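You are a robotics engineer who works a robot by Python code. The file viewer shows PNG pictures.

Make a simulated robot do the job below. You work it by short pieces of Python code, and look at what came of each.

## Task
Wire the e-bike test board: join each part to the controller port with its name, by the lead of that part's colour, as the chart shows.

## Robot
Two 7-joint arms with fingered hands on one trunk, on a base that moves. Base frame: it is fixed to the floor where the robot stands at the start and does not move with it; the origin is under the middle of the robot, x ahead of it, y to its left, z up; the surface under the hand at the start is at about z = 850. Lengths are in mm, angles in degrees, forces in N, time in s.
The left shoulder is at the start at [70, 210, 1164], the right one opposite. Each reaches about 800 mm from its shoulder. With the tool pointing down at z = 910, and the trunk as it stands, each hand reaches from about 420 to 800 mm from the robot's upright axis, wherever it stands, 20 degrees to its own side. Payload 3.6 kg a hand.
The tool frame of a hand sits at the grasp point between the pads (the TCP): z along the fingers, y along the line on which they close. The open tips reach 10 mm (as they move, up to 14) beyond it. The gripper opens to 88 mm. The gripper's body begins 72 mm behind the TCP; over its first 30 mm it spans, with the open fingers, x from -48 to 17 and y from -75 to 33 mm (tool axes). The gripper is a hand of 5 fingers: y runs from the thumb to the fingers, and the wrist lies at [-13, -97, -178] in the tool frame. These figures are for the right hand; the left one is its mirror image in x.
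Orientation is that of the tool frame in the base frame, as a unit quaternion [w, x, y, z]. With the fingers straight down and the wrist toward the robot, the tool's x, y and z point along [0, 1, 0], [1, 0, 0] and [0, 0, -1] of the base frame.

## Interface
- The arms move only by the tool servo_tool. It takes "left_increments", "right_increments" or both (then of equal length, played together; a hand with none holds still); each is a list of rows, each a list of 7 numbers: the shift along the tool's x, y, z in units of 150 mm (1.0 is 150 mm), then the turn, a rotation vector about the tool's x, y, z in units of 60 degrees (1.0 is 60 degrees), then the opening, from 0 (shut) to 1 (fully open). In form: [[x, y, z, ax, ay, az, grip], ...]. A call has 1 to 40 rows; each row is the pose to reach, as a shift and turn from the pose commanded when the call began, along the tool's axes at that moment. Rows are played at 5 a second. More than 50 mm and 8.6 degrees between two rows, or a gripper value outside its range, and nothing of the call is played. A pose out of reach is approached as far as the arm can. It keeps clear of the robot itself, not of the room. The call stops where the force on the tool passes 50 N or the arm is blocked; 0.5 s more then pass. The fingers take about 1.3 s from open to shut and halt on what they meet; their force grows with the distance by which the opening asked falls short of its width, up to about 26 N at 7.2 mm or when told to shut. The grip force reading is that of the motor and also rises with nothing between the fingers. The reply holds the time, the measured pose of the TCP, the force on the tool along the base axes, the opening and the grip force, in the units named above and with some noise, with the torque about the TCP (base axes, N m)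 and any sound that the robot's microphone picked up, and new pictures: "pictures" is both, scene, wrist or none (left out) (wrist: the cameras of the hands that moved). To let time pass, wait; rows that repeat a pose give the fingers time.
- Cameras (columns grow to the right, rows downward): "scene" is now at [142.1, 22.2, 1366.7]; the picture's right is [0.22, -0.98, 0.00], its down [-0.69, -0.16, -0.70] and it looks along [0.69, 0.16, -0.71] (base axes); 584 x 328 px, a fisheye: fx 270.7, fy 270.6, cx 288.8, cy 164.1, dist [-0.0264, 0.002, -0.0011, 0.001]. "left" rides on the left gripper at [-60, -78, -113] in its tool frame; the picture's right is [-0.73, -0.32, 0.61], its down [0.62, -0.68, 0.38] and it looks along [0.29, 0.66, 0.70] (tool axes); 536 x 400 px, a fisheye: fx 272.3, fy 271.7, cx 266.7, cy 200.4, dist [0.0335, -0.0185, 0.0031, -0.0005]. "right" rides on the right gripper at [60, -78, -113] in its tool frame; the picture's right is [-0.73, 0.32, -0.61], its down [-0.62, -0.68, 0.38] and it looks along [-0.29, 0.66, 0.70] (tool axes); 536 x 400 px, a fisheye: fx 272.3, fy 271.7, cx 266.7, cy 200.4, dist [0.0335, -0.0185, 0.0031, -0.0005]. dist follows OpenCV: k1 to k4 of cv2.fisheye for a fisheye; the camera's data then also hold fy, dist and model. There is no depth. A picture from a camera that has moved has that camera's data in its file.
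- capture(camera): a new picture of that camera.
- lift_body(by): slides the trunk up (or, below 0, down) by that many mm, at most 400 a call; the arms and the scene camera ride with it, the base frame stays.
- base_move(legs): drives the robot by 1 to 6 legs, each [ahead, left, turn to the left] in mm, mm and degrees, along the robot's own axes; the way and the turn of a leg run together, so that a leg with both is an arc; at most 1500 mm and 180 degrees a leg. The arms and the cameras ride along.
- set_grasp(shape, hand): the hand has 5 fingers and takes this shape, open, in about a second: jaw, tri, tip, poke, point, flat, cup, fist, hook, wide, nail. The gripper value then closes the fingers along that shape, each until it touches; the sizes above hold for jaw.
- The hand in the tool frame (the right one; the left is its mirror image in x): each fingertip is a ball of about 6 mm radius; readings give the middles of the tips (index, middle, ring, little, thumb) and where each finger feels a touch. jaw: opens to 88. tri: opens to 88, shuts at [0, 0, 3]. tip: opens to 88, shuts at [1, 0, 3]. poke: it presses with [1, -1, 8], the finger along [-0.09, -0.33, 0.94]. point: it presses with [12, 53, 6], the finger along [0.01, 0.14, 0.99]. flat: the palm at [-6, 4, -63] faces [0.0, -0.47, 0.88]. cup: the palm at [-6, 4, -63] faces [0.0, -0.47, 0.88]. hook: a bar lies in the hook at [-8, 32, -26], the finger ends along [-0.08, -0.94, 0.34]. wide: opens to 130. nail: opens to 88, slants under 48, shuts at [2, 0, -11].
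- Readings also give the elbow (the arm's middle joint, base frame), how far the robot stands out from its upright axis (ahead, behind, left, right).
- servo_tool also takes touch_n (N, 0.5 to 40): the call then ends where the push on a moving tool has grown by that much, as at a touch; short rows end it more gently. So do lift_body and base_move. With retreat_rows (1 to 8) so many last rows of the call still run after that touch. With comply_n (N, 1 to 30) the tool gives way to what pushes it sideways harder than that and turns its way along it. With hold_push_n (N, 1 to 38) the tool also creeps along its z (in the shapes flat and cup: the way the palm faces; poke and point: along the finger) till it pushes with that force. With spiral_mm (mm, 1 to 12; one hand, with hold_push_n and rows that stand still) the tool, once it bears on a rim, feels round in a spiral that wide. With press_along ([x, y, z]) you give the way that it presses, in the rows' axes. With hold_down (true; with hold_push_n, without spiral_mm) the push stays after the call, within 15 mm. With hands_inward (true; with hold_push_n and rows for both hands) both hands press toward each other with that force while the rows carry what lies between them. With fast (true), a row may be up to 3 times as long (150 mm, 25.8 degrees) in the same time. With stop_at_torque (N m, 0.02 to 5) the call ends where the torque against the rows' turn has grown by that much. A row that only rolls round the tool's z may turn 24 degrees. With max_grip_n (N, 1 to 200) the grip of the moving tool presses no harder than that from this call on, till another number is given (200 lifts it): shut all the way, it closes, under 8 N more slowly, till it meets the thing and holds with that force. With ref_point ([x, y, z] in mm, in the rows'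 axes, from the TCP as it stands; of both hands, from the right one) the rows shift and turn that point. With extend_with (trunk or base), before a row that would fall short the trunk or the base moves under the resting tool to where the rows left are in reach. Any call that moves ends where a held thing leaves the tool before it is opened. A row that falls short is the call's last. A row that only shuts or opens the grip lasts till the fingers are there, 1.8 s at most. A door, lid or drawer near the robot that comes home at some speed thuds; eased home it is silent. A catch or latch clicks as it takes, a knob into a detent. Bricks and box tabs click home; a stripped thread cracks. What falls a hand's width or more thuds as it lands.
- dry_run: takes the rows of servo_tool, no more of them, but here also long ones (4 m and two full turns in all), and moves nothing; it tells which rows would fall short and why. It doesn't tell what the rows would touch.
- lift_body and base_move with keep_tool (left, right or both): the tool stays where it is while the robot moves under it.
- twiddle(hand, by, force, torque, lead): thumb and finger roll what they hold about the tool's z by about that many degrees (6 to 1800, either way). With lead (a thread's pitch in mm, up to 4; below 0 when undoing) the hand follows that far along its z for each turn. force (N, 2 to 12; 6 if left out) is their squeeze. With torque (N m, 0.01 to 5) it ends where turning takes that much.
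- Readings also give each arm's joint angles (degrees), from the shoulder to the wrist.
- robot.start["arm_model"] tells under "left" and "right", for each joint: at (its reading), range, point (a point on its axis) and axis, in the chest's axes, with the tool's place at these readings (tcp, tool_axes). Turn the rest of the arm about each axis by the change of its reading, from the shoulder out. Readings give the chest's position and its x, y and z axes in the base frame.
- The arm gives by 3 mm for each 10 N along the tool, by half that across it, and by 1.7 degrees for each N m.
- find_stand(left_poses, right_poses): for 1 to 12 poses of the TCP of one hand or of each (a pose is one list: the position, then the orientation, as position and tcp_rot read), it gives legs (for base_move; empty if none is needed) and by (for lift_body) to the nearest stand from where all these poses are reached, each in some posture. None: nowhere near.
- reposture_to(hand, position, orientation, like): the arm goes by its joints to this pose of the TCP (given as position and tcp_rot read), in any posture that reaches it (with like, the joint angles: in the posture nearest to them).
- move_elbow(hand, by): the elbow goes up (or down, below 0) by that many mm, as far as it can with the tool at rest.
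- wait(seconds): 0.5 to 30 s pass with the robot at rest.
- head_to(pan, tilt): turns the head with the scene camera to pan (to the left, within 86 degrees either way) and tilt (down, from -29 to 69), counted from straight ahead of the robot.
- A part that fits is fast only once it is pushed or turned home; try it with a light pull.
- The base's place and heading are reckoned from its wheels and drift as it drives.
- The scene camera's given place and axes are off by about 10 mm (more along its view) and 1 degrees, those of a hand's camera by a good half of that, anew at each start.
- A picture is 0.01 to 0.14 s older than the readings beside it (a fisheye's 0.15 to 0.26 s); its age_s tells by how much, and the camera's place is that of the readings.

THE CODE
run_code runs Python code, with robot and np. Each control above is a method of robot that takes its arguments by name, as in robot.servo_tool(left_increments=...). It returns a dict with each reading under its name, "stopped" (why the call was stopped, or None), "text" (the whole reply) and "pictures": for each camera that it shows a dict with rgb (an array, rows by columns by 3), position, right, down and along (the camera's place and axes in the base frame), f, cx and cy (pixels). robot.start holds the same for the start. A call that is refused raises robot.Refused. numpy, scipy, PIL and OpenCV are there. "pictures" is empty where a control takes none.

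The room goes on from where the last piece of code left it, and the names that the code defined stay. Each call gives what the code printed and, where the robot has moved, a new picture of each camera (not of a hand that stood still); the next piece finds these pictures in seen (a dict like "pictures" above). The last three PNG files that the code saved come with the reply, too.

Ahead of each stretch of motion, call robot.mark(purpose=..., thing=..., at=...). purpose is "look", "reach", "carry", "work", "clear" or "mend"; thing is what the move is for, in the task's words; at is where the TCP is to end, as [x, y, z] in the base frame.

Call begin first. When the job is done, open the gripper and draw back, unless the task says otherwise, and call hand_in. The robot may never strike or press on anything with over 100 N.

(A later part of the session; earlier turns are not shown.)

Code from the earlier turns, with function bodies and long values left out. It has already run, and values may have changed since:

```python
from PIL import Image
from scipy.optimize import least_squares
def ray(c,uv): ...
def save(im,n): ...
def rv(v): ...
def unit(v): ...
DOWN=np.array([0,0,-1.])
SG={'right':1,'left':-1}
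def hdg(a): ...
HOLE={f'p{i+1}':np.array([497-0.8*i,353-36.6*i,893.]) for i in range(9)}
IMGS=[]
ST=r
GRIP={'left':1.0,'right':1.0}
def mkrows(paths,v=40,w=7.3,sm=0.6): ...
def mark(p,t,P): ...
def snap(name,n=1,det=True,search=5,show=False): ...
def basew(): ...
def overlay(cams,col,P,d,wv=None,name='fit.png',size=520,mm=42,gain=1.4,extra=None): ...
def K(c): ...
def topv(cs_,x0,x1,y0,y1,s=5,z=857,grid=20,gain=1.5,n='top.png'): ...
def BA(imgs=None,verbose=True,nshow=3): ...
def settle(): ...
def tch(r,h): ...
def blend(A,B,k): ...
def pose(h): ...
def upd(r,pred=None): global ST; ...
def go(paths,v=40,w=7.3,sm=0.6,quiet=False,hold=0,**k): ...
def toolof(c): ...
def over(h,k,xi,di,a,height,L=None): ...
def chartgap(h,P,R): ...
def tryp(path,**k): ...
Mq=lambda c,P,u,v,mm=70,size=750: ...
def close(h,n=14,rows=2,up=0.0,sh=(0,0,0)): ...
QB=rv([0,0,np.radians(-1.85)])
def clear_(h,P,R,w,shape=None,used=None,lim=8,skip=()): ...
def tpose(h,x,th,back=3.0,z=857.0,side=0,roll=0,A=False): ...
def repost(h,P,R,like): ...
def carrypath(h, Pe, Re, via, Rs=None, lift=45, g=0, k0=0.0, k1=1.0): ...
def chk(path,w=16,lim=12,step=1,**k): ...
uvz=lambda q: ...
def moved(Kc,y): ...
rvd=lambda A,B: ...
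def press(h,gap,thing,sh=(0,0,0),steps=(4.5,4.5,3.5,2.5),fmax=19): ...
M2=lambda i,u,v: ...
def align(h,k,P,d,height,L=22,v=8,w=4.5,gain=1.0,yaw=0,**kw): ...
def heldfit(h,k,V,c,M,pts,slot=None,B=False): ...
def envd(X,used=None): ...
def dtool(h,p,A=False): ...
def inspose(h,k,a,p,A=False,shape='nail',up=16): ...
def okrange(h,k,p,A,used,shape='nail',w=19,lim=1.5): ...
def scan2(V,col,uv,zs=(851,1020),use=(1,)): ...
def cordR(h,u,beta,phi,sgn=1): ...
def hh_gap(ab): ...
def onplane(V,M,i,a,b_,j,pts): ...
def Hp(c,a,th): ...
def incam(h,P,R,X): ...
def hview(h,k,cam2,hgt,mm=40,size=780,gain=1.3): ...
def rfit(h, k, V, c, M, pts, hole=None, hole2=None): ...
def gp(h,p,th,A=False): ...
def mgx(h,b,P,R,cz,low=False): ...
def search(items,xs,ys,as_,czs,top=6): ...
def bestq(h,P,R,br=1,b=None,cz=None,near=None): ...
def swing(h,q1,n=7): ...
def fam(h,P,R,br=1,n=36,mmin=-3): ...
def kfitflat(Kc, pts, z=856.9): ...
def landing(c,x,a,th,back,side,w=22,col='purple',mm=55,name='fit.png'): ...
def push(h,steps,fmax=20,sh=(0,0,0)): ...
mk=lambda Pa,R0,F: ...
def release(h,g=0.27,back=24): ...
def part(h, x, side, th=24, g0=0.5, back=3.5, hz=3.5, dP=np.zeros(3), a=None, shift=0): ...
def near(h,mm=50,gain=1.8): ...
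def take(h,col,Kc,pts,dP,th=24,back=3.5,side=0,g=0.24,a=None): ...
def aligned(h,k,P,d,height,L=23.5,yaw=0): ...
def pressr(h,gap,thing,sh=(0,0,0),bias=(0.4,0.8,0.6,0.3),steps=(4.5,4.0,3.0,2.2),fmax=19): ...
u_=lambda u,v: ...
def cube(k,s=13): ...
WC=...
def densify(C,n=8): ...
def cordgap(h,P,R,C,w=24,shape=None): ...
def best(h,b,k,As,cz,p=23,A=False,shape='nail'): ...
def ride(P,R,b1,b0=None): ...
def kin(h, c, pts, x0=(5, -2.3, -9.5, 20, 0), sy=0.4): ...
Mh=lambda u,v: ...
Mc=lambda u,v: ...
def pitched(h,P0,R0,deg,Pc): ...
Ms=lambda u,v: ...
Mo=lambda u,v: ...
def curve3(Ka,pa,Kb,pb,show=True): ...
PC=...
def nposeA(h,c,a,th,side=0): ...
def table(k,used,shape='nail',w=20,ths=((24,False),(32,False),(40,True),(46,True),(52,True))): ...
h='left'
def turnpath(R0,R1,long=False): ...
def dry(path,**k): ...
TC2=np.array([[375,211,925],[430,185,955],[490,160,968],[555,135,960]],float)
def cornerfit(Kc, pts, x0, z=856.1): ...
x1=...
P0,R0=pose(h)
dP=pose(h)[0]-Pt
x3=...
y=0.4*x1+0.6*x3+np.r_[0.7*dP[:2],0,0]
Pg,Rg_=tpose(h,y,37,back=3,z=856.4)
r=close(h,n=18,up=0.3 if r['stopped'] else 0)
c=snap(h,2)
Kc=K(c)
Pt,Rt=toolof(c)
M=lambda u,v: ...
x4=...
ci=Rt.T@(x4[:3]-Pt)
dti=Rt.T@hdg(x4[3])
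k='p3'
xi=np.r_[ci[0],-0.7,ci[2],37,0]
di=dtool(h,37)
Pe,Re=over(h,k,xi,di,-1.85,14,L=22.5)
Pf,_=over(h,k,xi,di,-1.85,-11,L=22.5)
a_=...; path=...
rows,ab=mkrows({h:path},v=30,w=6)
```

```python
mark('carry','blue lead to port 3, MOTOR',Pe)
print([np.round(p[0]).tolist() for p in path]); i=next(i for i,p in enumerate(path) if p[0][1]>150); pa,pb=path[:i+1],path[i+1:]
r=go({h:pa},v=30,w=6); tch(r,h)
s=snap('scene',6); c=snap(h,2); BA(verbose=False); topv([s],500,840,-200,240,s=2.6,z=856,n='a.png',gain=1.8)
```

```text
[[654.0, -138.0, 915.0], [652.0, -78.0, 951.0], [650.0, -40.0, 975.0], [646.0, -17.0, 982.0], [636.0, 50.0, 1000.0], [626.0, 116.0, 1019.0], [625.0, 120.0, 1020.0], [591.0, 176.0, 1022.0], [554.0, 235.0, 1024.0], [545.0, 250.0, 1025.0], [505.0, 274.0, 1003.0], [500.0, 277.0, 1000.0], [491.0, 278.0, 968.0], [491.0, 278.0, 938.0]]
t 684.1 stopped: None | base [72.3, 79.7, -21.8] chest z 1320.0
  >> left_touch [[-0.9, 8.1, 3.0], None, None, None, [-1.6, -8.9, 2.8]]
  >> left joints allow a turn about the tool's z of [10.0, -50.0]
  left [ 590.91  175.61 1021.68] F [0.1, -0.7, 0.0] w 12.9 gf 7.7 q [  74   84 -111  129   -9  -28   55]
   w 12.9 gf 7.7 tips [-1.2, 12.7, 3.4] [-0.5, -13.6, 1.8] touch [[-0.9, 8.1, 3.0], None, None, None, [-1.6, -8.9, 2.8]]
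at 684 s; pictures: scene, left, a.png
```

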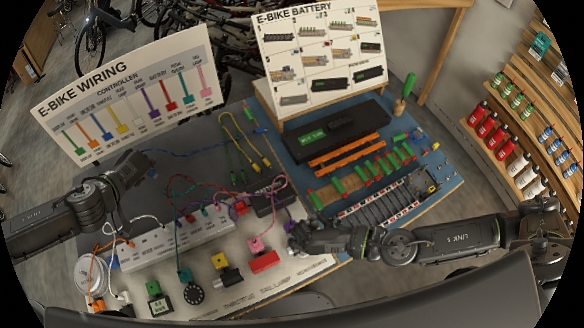

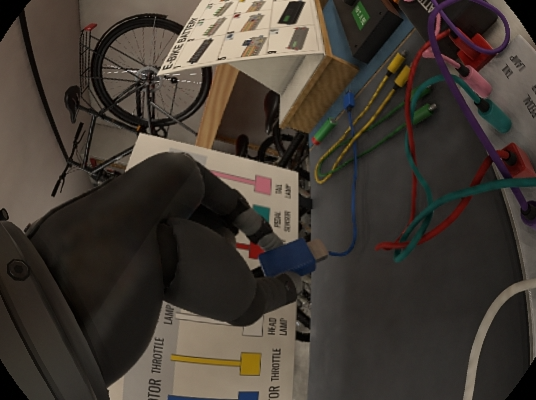

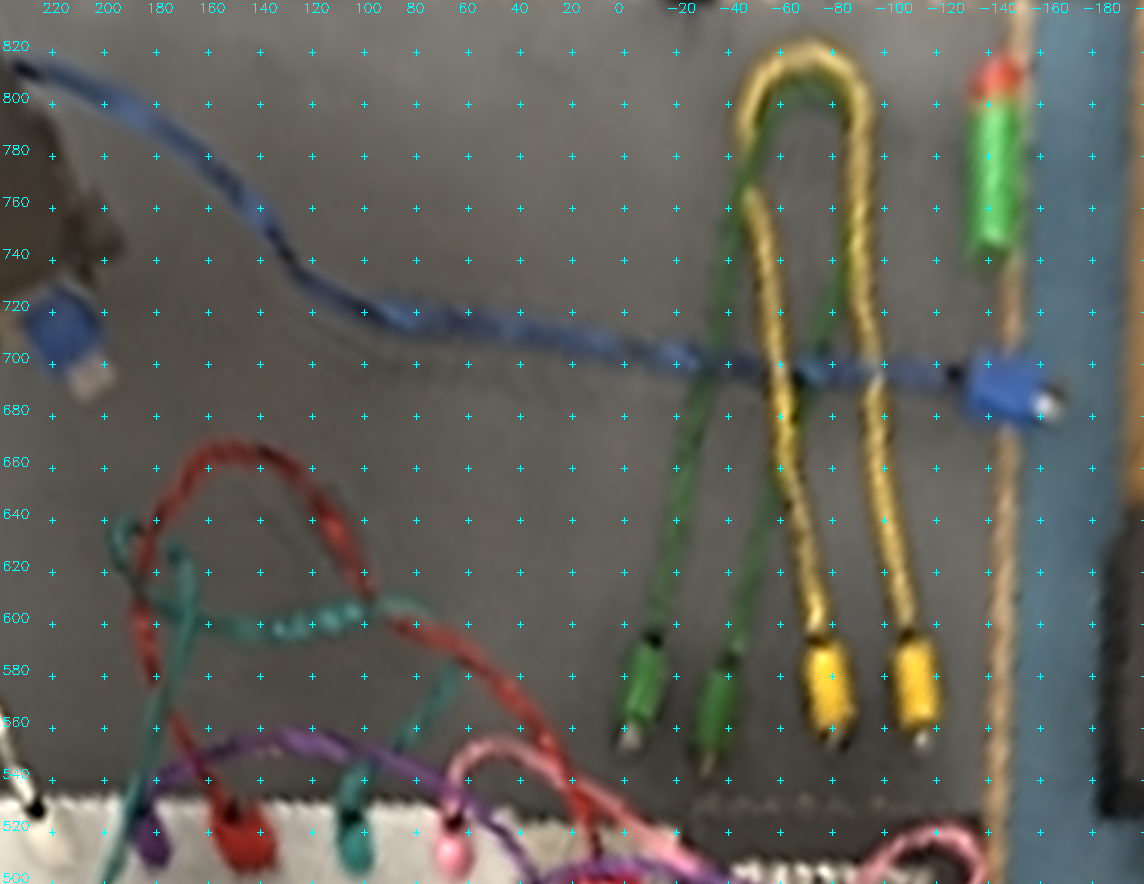

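```python
Pr0,Rr0=pose('right')
def lookposes(hh,target,cands,yaws,pits,R0=None):
    R0=pose(hh)[1] if R0 is None else R0; o=[]
    for P in cands:
        for yw in yaws:
            for pt in pits:
                R=pitched(hh,np.zeros(3),rv([0,0,np.radians(yw)])@R0,pt,np.zeros(3))[1]; P=np.array(P,float)
                C=P+R@[SG[hh]*60,-78,-113]; v=R.T@(target-C); D=np.linalg.norm(v); v/=D
                rt=np.array([-0.73,0.32*SG[hh],-0.61*SG[hh]]); dn=np.array([-0.62*SG[hh],-0.68,0.38]); al=np.array([-0.29*SG[hh],0.66,0.70])
                th=np.arccos(v@al); ph=np.arctan2(v@dn,v@rt); uv=np.array([267,200])+272*th*np.array([np.cos(ph),np.sin(ph)])
                o.append((P.tolist(),yw,pt,'uv',np.round(uv).astype(int).tolist(),'D',round(D),'el',round(np.degrees(np.arcsin((C-target)[2]/D))),'cam',np.round(C).astype(int).tolist(),'m',round(mgx(hh,basew(),P,R,ST['chest position'][2],True)),R))
    return o
for o_ in lookposes('right',HOLE['p3']+[0,0,15],[(500,-20,1060),(520,20,1060)],(10,30,50),(0,15)): print(o_[:-1])
```

```text
([500.0, -20.0, 1060.0], 10, 0, 'uv', [229, 69], 'D', 435, 'el', 17, 'cam', [395, -125, 1040], 'm', 25)
([500.0, -20.0, 1060.0], 10, 15, 'uv', [235, 94], 'D', 447, 'el', 21, 'cam', [394, -125, 1073], 'm', 26)
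([500.0, -20.0, 1060.0], 30, 0, 'uv', [206, 128], 'D', 456, 'el', 16, 'cam', [437, -154, 1040], 'm', 38)
([500.0, -20.0, 1060.0], 30, 15, 'uv', [228, 156], 'D', 467, 'el', 20, 'cam', [436, -155, 1073], 'm', 37)
([500.0, -20.0, 1060.0], 50, 0, 'uv', [181, 181], 'D', 465, 'el', 16, 'cam', [487, -168, 1040], 'm', 33)
([500.0, -20.0, 1060.0], 50, 15, 'uv', [214, 207], 'D', 476, 'el', 20, 'cam', [486, -169, 1073], 'm', 33)
([520.0, 20.0, 1060.0], 10, 0, 'uv', [224, 59], 'D', 394, 'el', 19, 'cam', [415, -85, 1040], 'm', 30)
([520.0, 20.0, 1060.0], 10, 15, 'uv', [226, 85], 'D', 406, 'el', 23, 'cam', [414, -85, 1073], 'm', 30)
([520.0, 20.0, 1060.0], 30, 0, 'uv', [203, 116], 'D', 416, 'el', 18, 'cam', [457, -114, 1040], 'm', 41)
([520.0, 20.0, 1060.0], 30, 15, 'uv', [220, 143], 'D', 428, 'el', 22, 'cam', [456, -115, 1073], 'm', 42)
([520.0, 20.0, 1060.0], 50, 0, 'uv', [180, 167], 'D', 427, 'el', 17, 'cam', [507, -128, 1040], 'm', 36)
([520.0, 20.0, 1060.0], 50, 15, 'uv', [210, 195], 'D', 439, 'el', 22, 'cam', [506, -129, 1073], 'm', 35)
at 684 s; pictures: none, as the robot has not moved
```

```python
Rr1=pitched('right',np.zeros(3),rv([0,0,np.radians(20)])@Rr0,10,np.zeros(3))[1]; Pr1=np.array([510,20,1060.])
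pr=[(Pr0+[25,0,45],Rr0,GRIP['right']),(Pr1,Rr1,GRIP['right'])]
paths={'left':pb,'right':pr}
rows,ab=mkrows(paths,v=20,w=6); print(hh_gap(ab)); ok,t=dry(paths,v=20,w=6); print(t,len(ab['left']))
if ok:
    r=go(paths,v=20,w=6); tch(r,h); settle()
    V,c,M=hview(h,k,'right',24,mm=38,gain=1.5)
    s=snap('scene',6); BA(verbose=False); topv([s],500,840,-200,240,s=2.2,z=856,n='a.png',gain=1.8)
```

```text
[289, 290, 280, 272, 263, 252, 239, 229, 222, 217, 211, 205, 203, 203]
every row is in reach 14
t 687.5 stopped: None | base [72.3, 79.7, -21.8] chest z 1322.6
  >> left_touch [[0.3, 9.4, 4.1], None, None, None, [-0.4, -8.4, 3.6]]
  >> left joints allow a turn about the tool's z of [20.0, -50.0]
  >> right joints allow a turn about the tool's z of [110.0, -70.0]
  left [490.67 278.62 937.51] F [-0.9, 1.2, -0.2] w 11.8 gf 7.9 q [  70   93 -141  124  -83  -37   75]
  right [ 509.89   20.41 1060.81] F [0.9, 0.2, 0.6] w 25.0 gf 0.1 q [  83   28 -113  111   -6   -2    8]
   w 11.8 gf 7.9 tips [0.4, 12.1, 4.0] [-1.0, -14.0, 2.7] touch [[0.3, 9.4, 4.1], None, None, None, [-0.4, -8.4, 3.6]]
[488.04 280.52 938.27] [490.63 278.61 937.51] ['p1', 'p3', 'p4', 'green'] 1
at 693 s; pictures: scene, right, left, fit.png, a.png
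```

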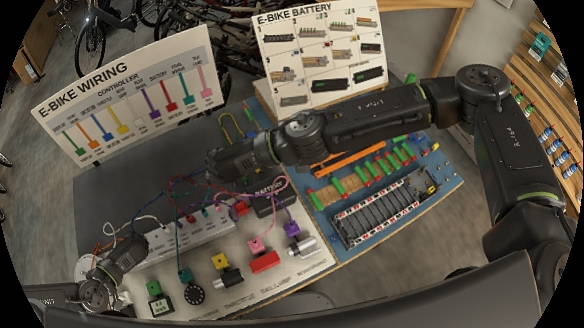

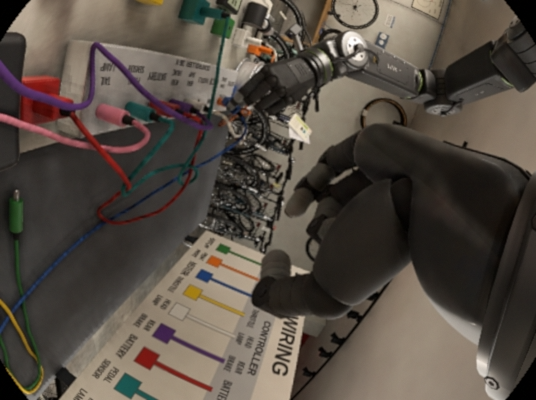

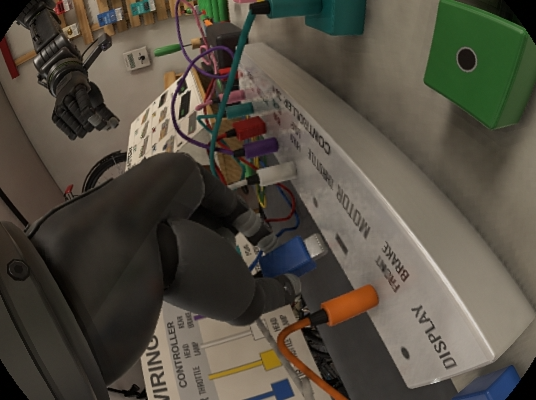

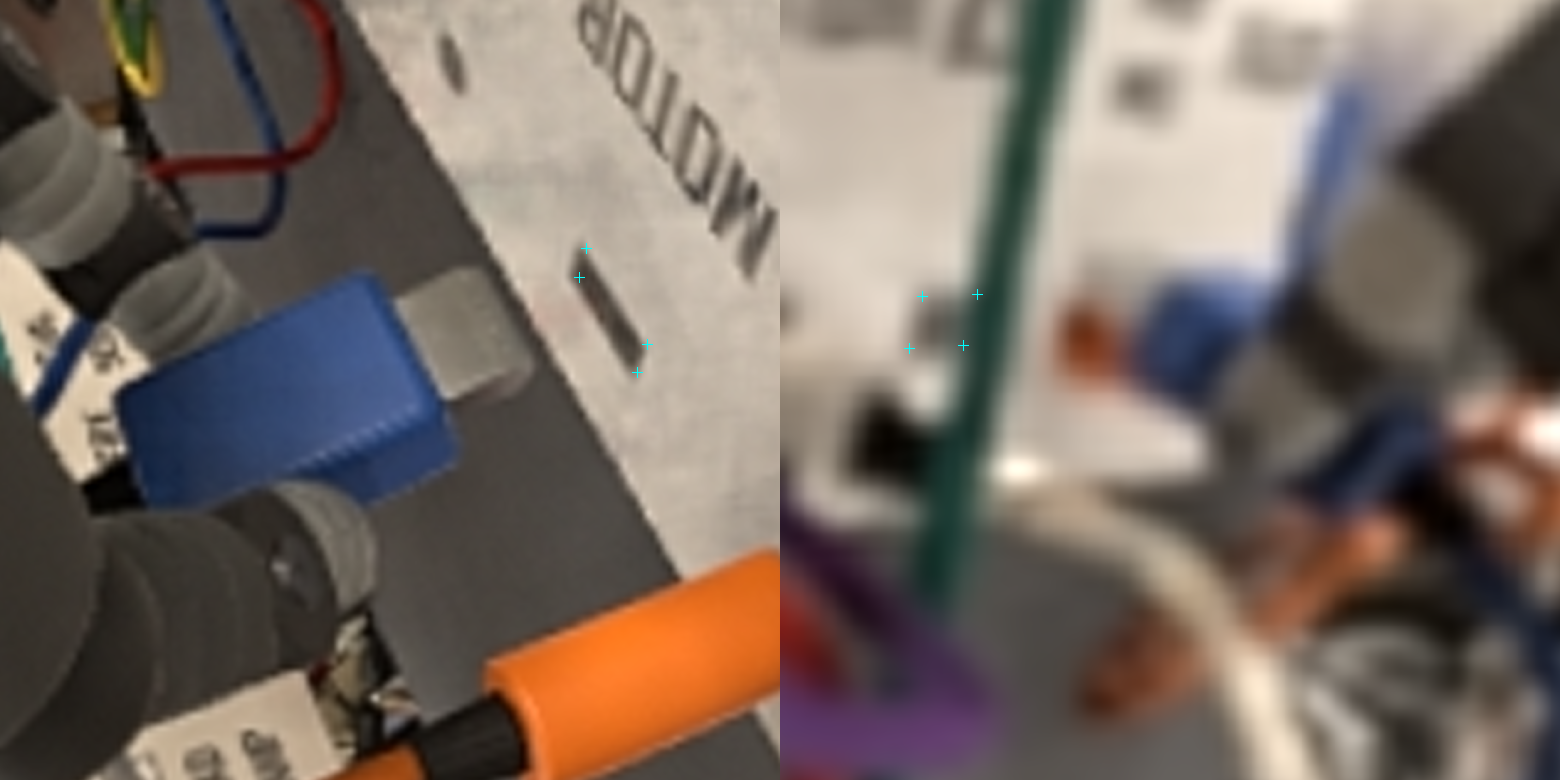

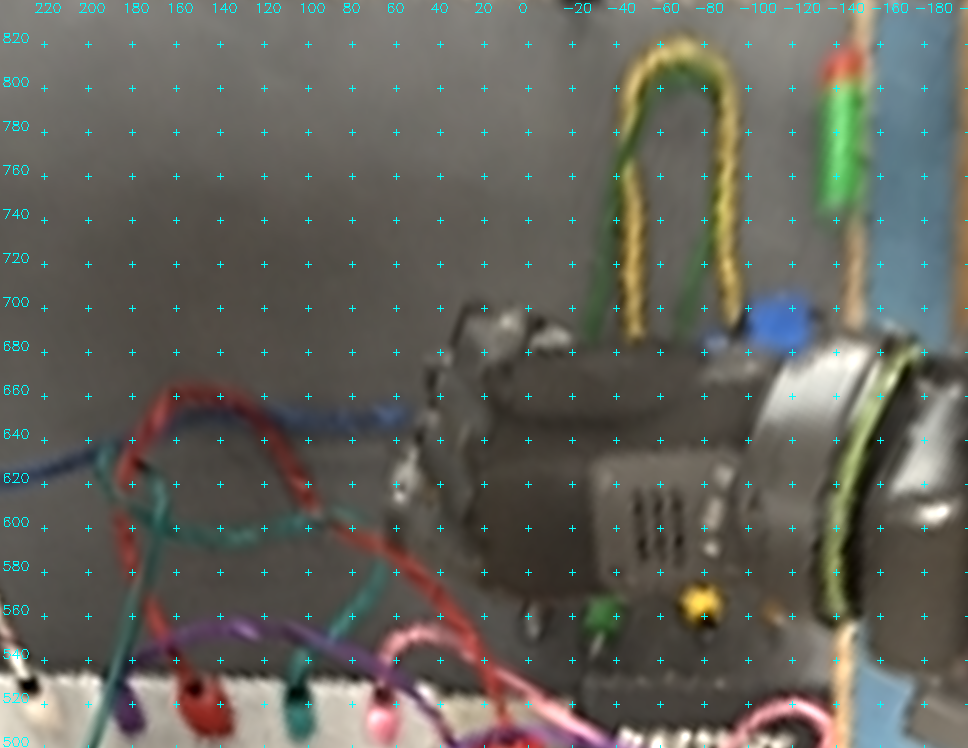

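```python
P,d,yaw,A_=heldfit(h,k,V,c,M,[(0,(13.6,8,5.8),369,269),(0,(13.6,-8,5.8),444,408),(0,(23,5.5,2),482,262),(0,(23,-5.5,2),534,352),(0,(-13.6,8,5.8),113,397),(0,(13.6,-8,-5.8),461,463)],slot=(607,310),B=True)
overlay(V,'blue',P,d,wv=A_[:,1],mm=34,size=720,gain=1.5,extra=[HOLE[k]])
```

```text
centre [-2.92  2.11 35.08] dir [-0.28  0.02 -0.96] tip [-9.15  2.47 13.46] yaw off 1.8 res 1.4 cam [-0.09  0.18 -0.39] pitch 21 side -0 in tool [-2.44 -0.57  6.74]
at 693 s; pictures: fit.png
```

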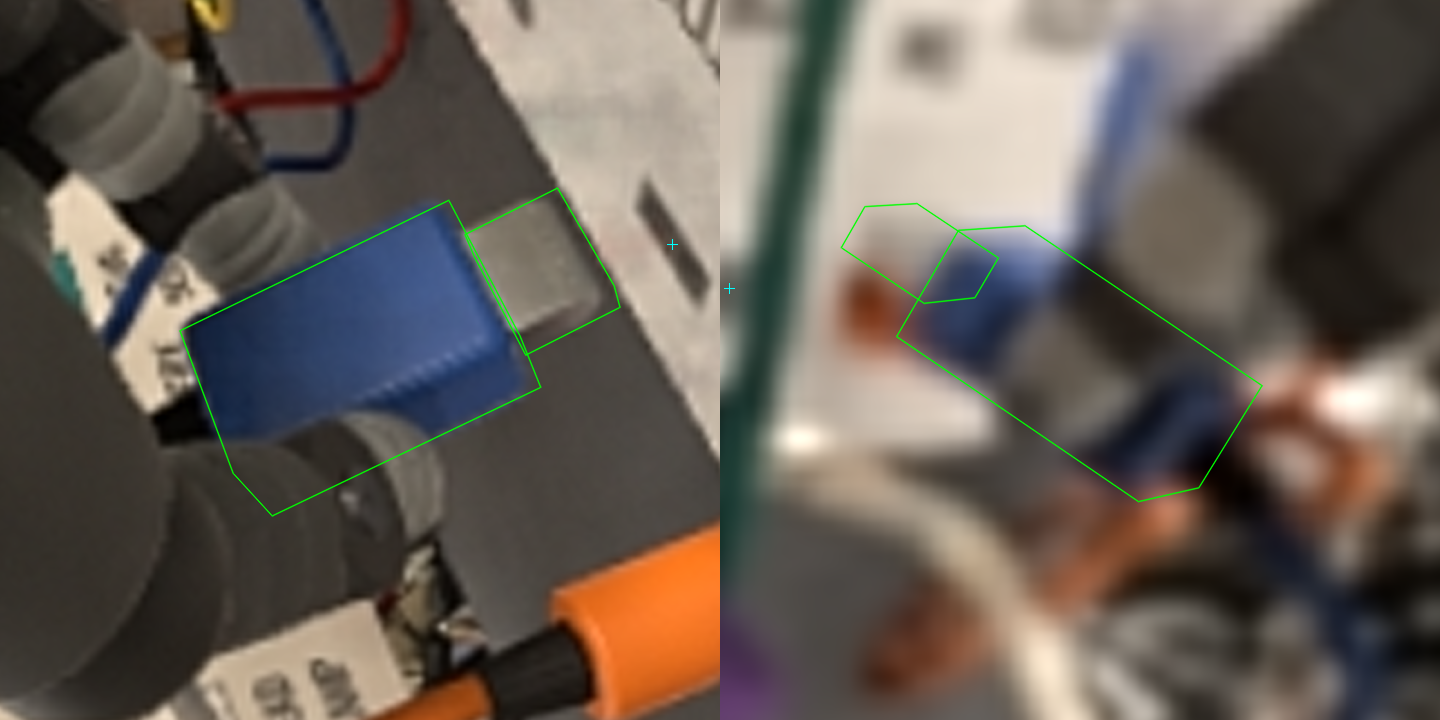

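```python
P0,R0=pose(h); tip=P+22.5*d
for dg in (0,-6,-10,-13,-16):
    o_=[]
    for hz in (2,-4,-10.5):
        P1,R1=pitched(h,P0,R0,dg,tip); P1=P1+HOLE[k]+[0,0,hz]-tip; o_.append([(a,b_,c_) for a,b_,c_ in clear_(h,P1,R1,12,lim=9)][:3])
    print(dg,round(np.degrees(np.arcsin(-R1[2,2]))),round(mgx(h,basew(),P1,R1,1322,True)),o_)
print(ST['left_joint angles'])
```

```text
0 37 25 [[(5.6, 'plug_p2', 'th2')], [(3.1, 'plug_p2', 'th2')], [(2.8, 'plug_p2', 'th2'), (7.6, 'ctrl', 'th1')]]
-6 31 26 [[(6.4, 'plug_p2', 'th2')], [(4.4, 'plug_p2', 'th2')], [(4.3, 'plug_p2', 'th2'), (8.2, 'ctrl', 'th1')]]
-10 27 28 [[(7.1, 'plug_p2', 'th2')], [(5.6, 'plug_p2', 'th2')], [(5.5, 'plug_p2', 'th2'), (8.5, 'ctrl', 'th1')]]
-13 24 29 [[(7.7, 'plug_p2', 'th2')], [(6.5, 'plug_p2', 'th2'), (8.9, 'part_white', 'cam')], [(5.8, 'part_white', 'cam'), (6.5, 'plug_p2', 'th2'), (8.6, 'ctrl', 'th1')]]
-16 21 29 [[(8.0, 'part_white', 'cam'), (8.4, 'plug_p2', 'th2')], [(5.3, 'part_white', 'cam'), (7.6, 'plug_p2', 'th2')], [(4.2, 'part_white', 'cam'), (7.6, 'plug_p2', 'th2'), (8.6, 'ctrl', 'th1')]]
[70.0, 92.6, -141.0, 124.4, -82.6, -36.6, 74.6]
at 693 s; pictures: none, as the robot has not moved
```

```python
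P1,R1=pitched(h,P0,R0,-14,tip); Q_=rv([0,0,-np.radians(yaw)]); P1=tip+Q_@(P1-tip); R1=Q_@R1; P1=P1+HOLE[k]+[0,0,3]-tip
Pm_,Rm_=blend((P0,R0),(P1,R1),0.6); Pm_=Pm_+[0,0,3]
pth=[(Pm_,Rm_,0),(P1,R1,0)]
if tryp({h:pth},v=7,w=4):
    r=go({h:pth},v=7,w=4,quiet=True); settle(); print(r['stopped'],r[h+'_force']); tch(ST,h)
    V,c,M=hview(h,k,'right',14,mm=30,gain=1.5)
```

```text
6 rows every row is in reach
None [0.4, -0.2, -1.0]
   w 12.5 gf 8.2 tips [0.4, 12.1, 4.0] [-0.5, -13.2, 2.8] touch [[0.1, 9.8, 3.0], None, None, None, [-1.4, -8.4, 3.1]]
[489.8  278.07 928.4 ] [492.72 276.4  927.02] [] 1
at 698 s; pictures: scene, left, fit.png
```

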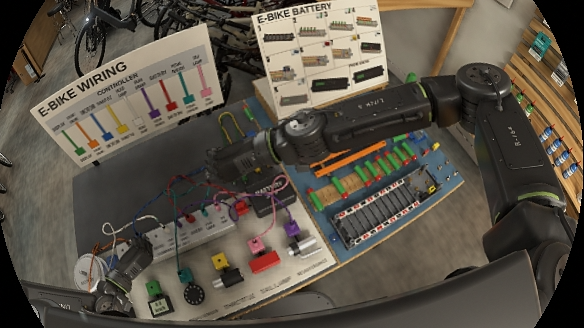

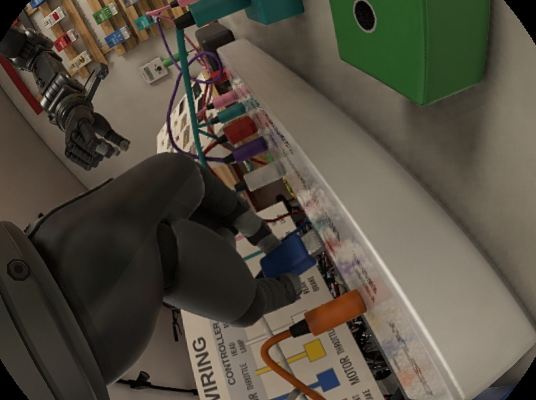

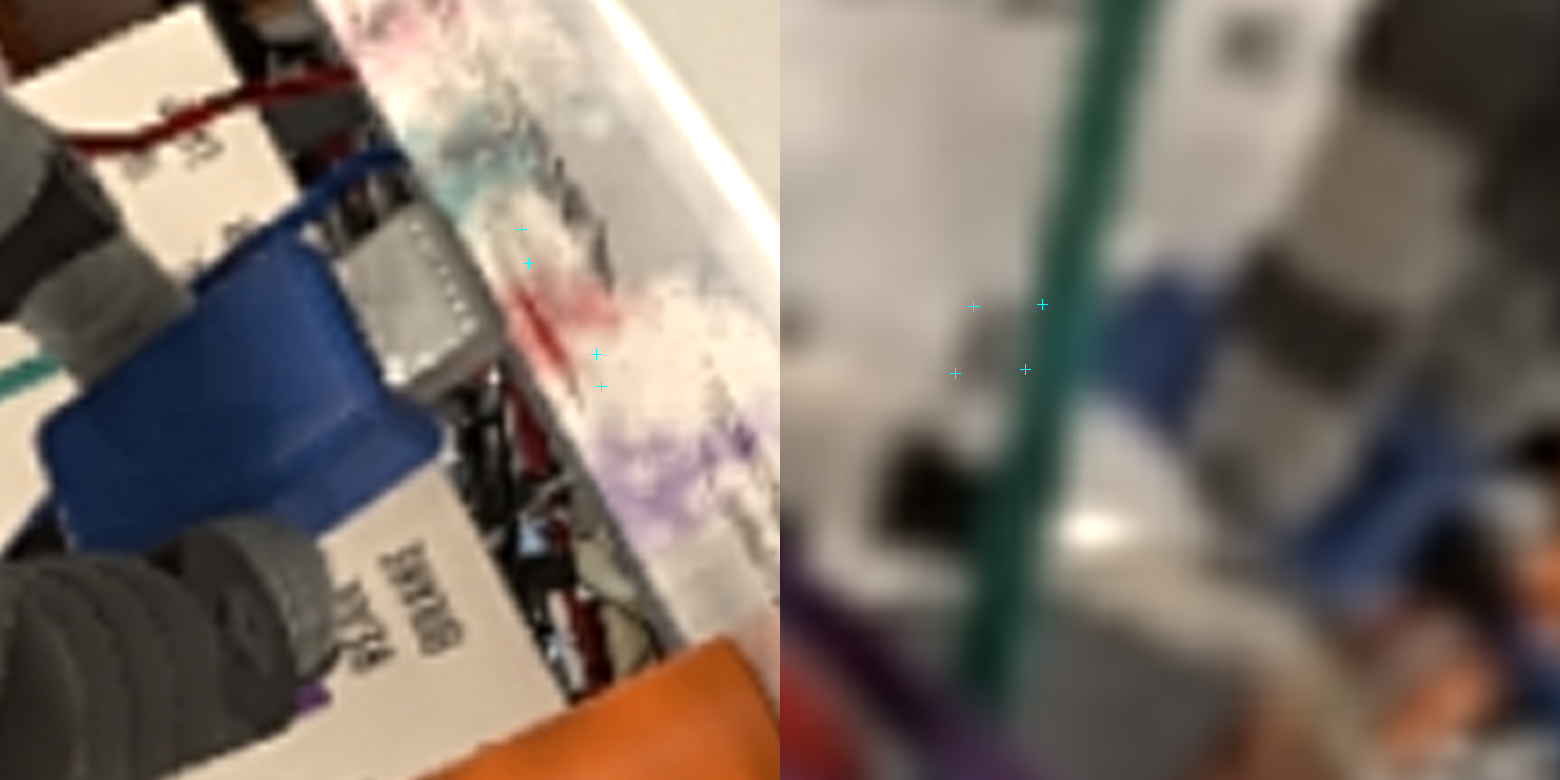

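```python
P,d,yaw,A_=heldfit(h,k,V,c,M,[(0,(13.6,8,5.8),290,218),(0,(13.6,-8,5.8),376,392),(0,(23,5.5,2),415,205),(0,(23,-5.5,2),480,325),(0,(-13.6,8,5.8),36,428),(0,(13.6,-8,-5.8),445,440)],B=True)
overlay(V,'blue',P,d,wv=A_[:,1],mm=34,size=720,gain=1.5,extra=[HOLE[k]])
r=upd(robot.wait(seconds=0.5)); print(r['left_mean force'],r['left_moment'])
s=snap('scene',8); o=snap('right',4); BA(verbose=False)
overlay([K(o)],None,np.array([600,130,890.]),DOWN,mm=260,size=900,gain=1.7,name='a.png')
```

```text
centre [ 0.55 -2.54 25.6 ] dir [-0.42  0.04 -0.91] tip [-8.86 -1.54  5.19] yaw off 1.6 res 2.8 cam [ 1.46 -0.84 -0.69] pitch -2 side -1 in tool [-3.27  0.47  5.87]
[0.06, -0.2, -0.15] [0.03, -0.01, -0.01]
at 698 s; pictures: scene, fit.png, a.png
```

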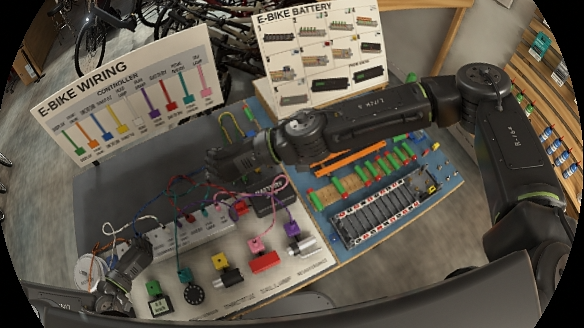

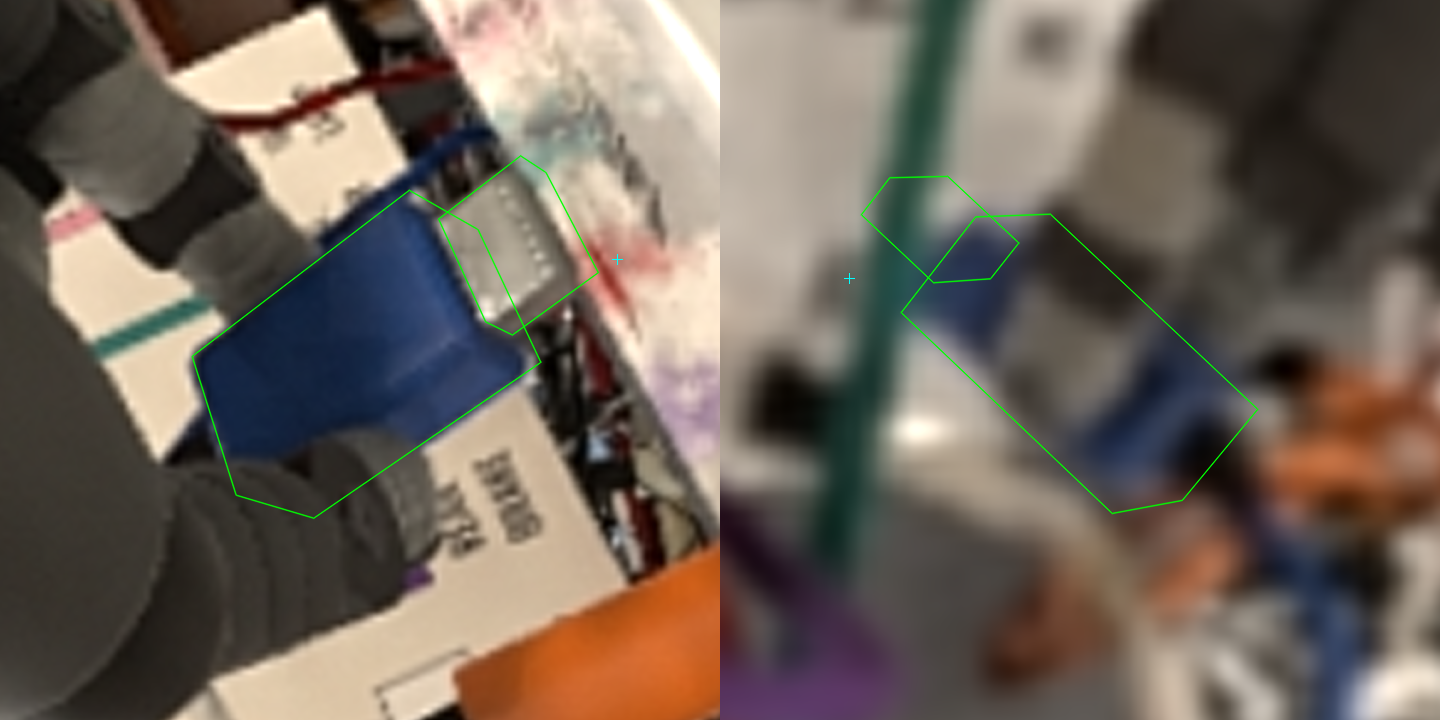

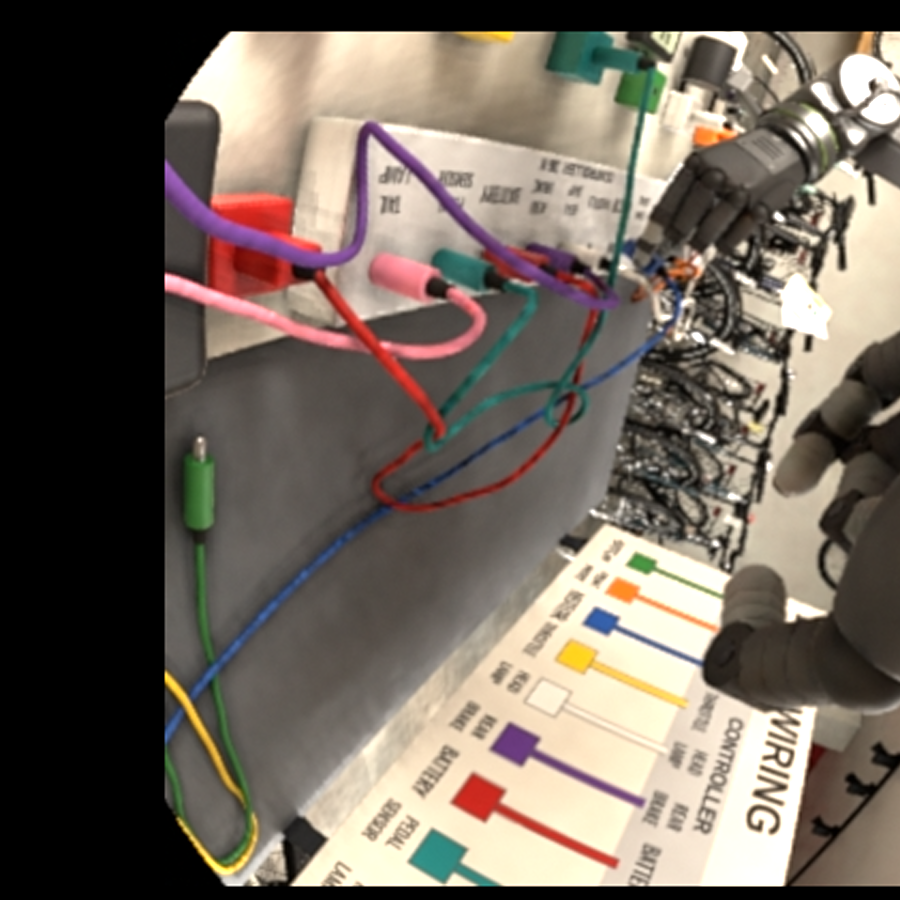

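```python
prev=[c_ for c_ in IMGS if c_['name']=='left'][-1]; print(list(prev['obs']))
def plugtiles(cams,items,mm=22,size=380,gain=1.4,name='a.png'):
    rows=[]
    for c_ in cams:
        T=[]
        for k_,col in items:
            if col: overlay([c_],col,HOLE[k_]+[0,0,13.9],DOWN,wv=QB[:,1],mm=mm,size=size,gain=gain,name='tmp.png')
            else: overlay([c_],None,HOLE[k_],DOWN,mm=mm*0.5,size=size,gain=gain,name='tmp.png',extra=[HOLE[k_]-[0,0,0.6]])
            T.append(np.array(Image.open('tmp.png')))
        rows.append(np.hstack(T))
    save(np.vstack(rows),name)
from PIL import Image
import os
plugtiles([K(prev),K(c)],[('p2','orange'),('p5','white'),('p6','purple'),('green',None)])
if os.path.exists('tmp.png'): os.remove('tmp.png')
```

```text
['p1', 'p3', 'p4', 'green']
at 698 s; pictures: a.png
```

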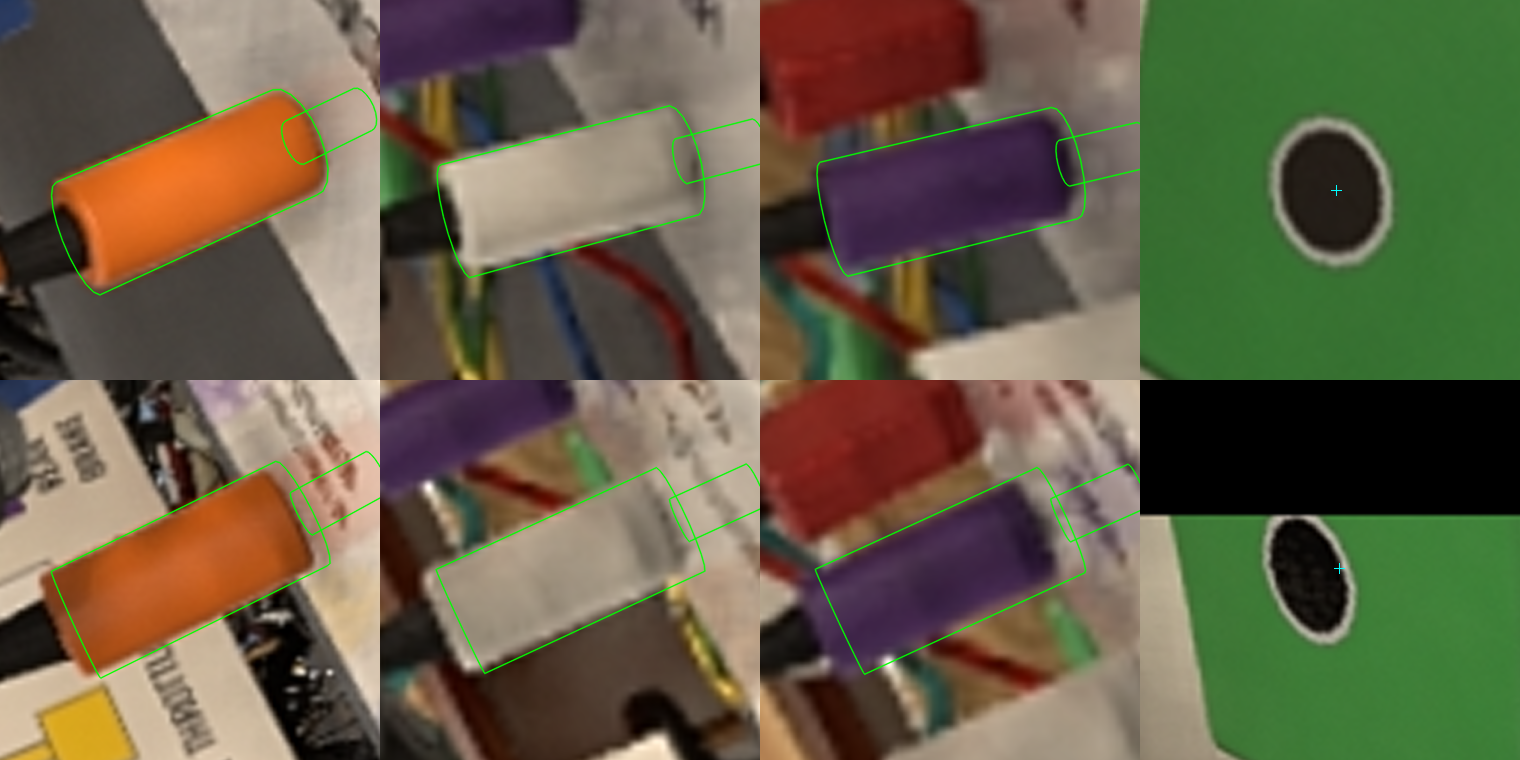

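```python
r=close(h,n=26,rows=1)
P0,R0=pose(h); P1=P0+[11.6,0.6,-0.8]; print(clear_(h,P1,R0,12,lim=9),clear_(h,P1+7*d,R0,12,lim=9))
r=go({h:[(P1,R0,0)]},v=5,quiet=True,touch_n=3); settle(); print(r['stopped'],r[h+'_force']); tch(ST,h)
V,c,M=hview(h,k,'right',14,mm=30,gain=1.5); plugtiles([K(c)],[('p2','orange'),('p5','white'),('p6','purple'),('green',None)]); os.remove('tmp.png')
```

```text
w 12.1 gf 11.8 tips [0.4, 12.1, 4.0] [0.0, -13.4, 1.7] touch [[-0.2, 8.6, 4.3], None, None, None, [0.6, -9.2, 2.5]]
   F [-0.1, -0.1, 0.3] None
[(2.0, 'plug_p2', 'th2')] [(0.9, 'plug_p2', 'th2')]
None [-0.6, -0.3, -0.3]
   w 12.2 gf 12.1 tips [0.4, 12.1, 4.0] [0.0, -13.4, 1.7] touch [[-0.7, 9.5, 3.0], None, None, None, [-0.5, -8.8, 1.4]]
[503.41 278.39 927.18] [504.42 277.34 926.46] [] 1
at 701 s; pictures: scene, left, fit.png, a.png
```

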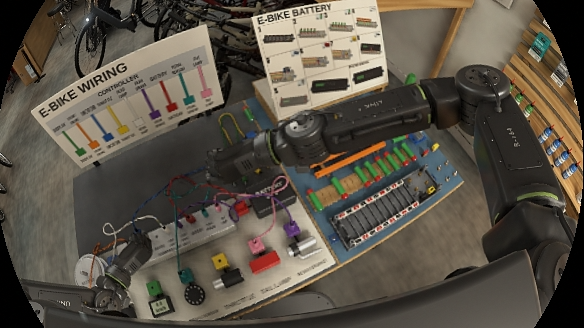

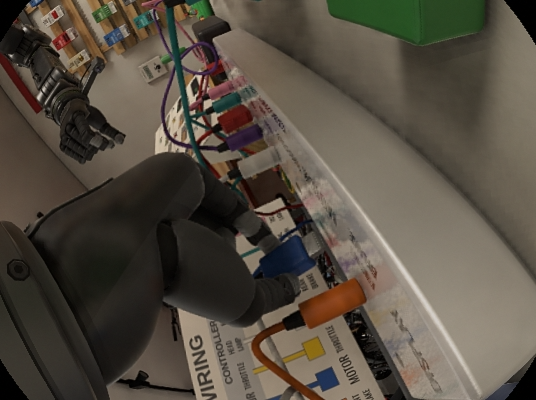

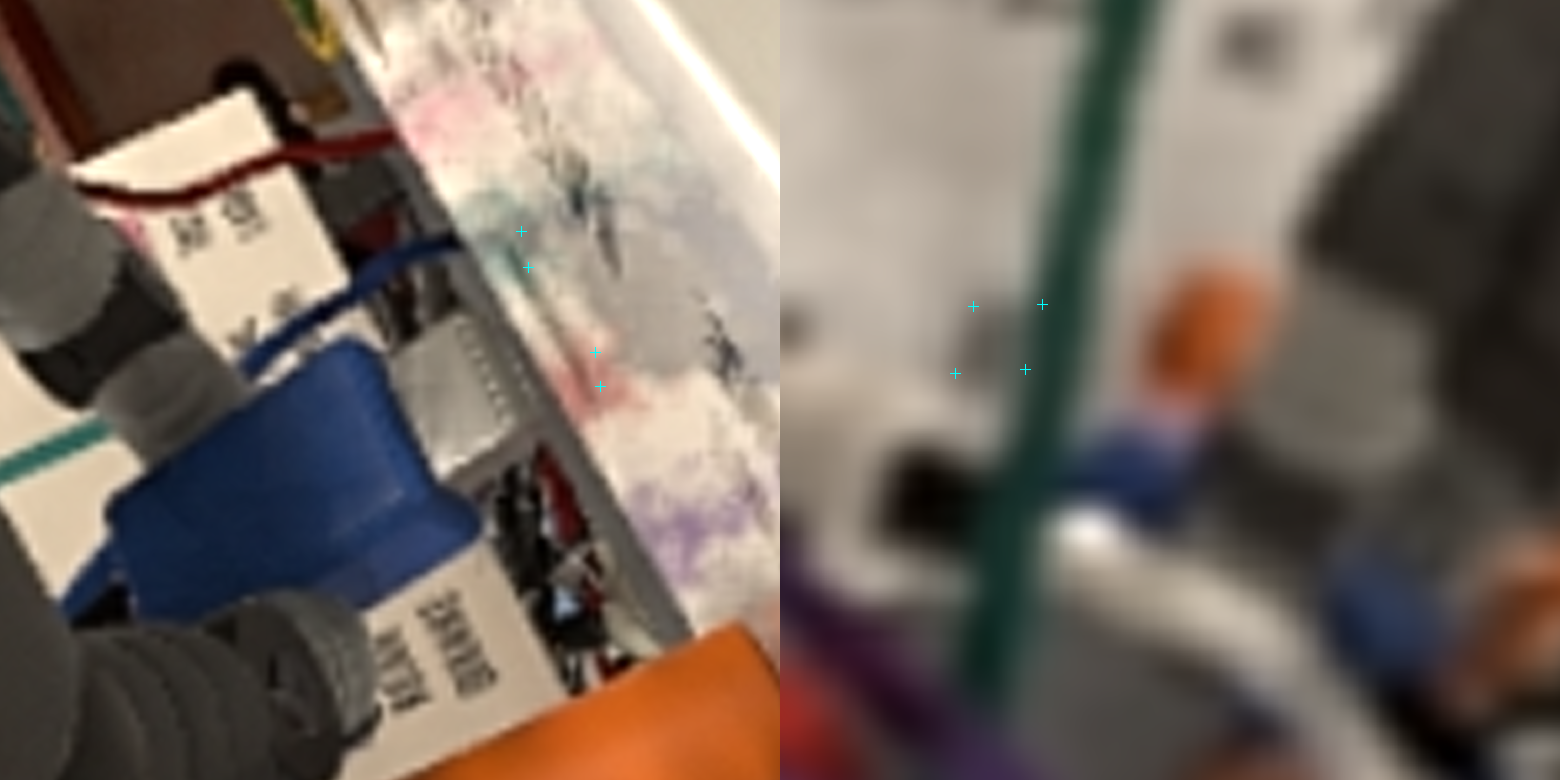

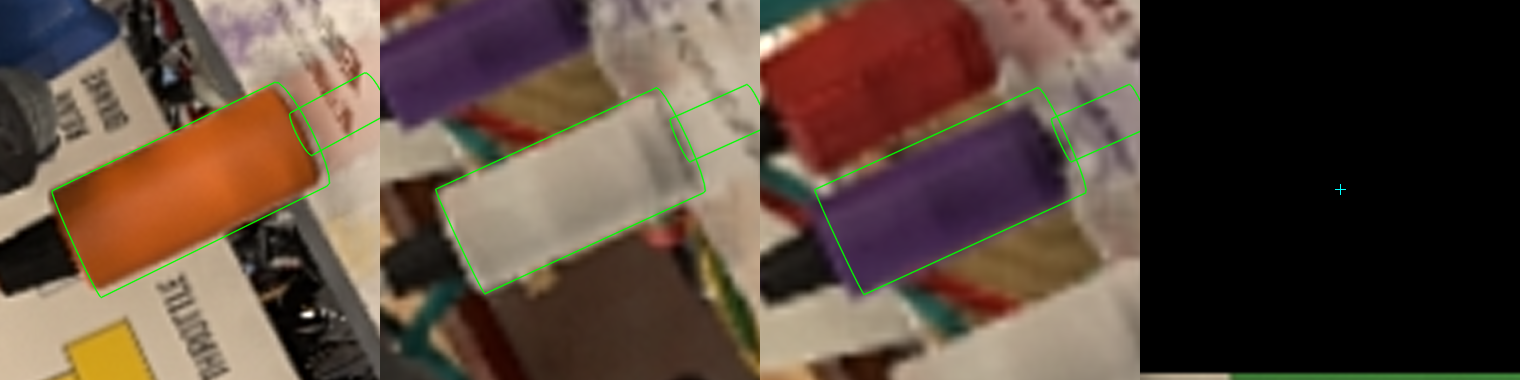

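```python
def hfit(h,k,V,c,M,pts,corr):
    # flat plug seen by the hand camera; corr: the true place of the hand less the fitted one
    Pt,Rt=toolof(c); T=[t for t in ST[h+'_touch'] if t is not None]; yc=(np.mean([ST[h+'_fingertips'][0][1],ST[h+'_fingertips'][4][1]])+np.mean([T[0][1],T[-1][1]]))/2
    l0=unit(Rt[:,1]-(Rt[:,1]@DOWN)*DOWN); u0=np.cross(DOWN,l0); u0*=-np.sign(u0@Rt[:,2]); A0=np.array([DOWN,l0,u0]).T
    def res(y):
        A_=rv(np.radians(y[3:6]))@A0; o=[y[3:6]/40,[((y[:3]-Pt)@Rt[:,1]-yc)/0.3,(A_[:,0]@Rt[:,1])/0.04,(A_[:,2]@Rt[:,1])/0.06]]
        for s_,u,v in pts:
            X=y[:3]+A_@np.array(s_,float); r_=ray(V[0],M(0,u,v))[0]; w=X-V[0]['position']; o.append((w-(w@r_)*r_)/0.35)
        return np.concatenate(o)
    s_=least_squares(res,np.r_[Pt+Rt@[0,0,3],np.zeros(3)]); y=s_.x; A_=rv(np.radians(y[3:6]))@A0; d=A_[:,0]; dt=Rt.T@d; P=y[:3]+corr
    yaw=(np.degrees(np.arctan2(A_[1,1],A_[0,1]))+1.85)%180-90
    print('centre',P-HOLE[k],'dir',d,'tip',P+22.7*d-HOLE[k],'yaw off %.1f'%yaw,'res %.1f'%np.abs(s_.fun[3:]).max(),'pitch %.0f'%np.degrees(np.arctan2(dt[2],abs(dt[0]))),'in tool',Rt.T@(y[:3]-Pt))
    overlay(V,'blue',y[:3],d,wv=A_[:,1],mm=30,size=720,gain=1.5,extra=[HOLE[k]]); return P,d,yaw,A_
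P,d,yaw,A_=hfit(h,k,V,c,M,[((13.6,8,5.8),352,336),((13.6,-8,5.8),422,494),((22.7,5.5,2),464,309),((22.7,-5.5,2),520,427),((-13.6,8,5.8),99,508),((13.6,-8,-5.8),488,532)],np.array([-1.0,-0.1,-1.0]))
```

```text
centre [12.16 -1.04 24.62] dir [-0.38  0.06 -0.92] tip [3.43 0.35 3.72] yaw off -0.7 res 1.6 pitch 0 in tool [-2.59  0.01  6.06]
at 701 s; pictures: fit.png
```

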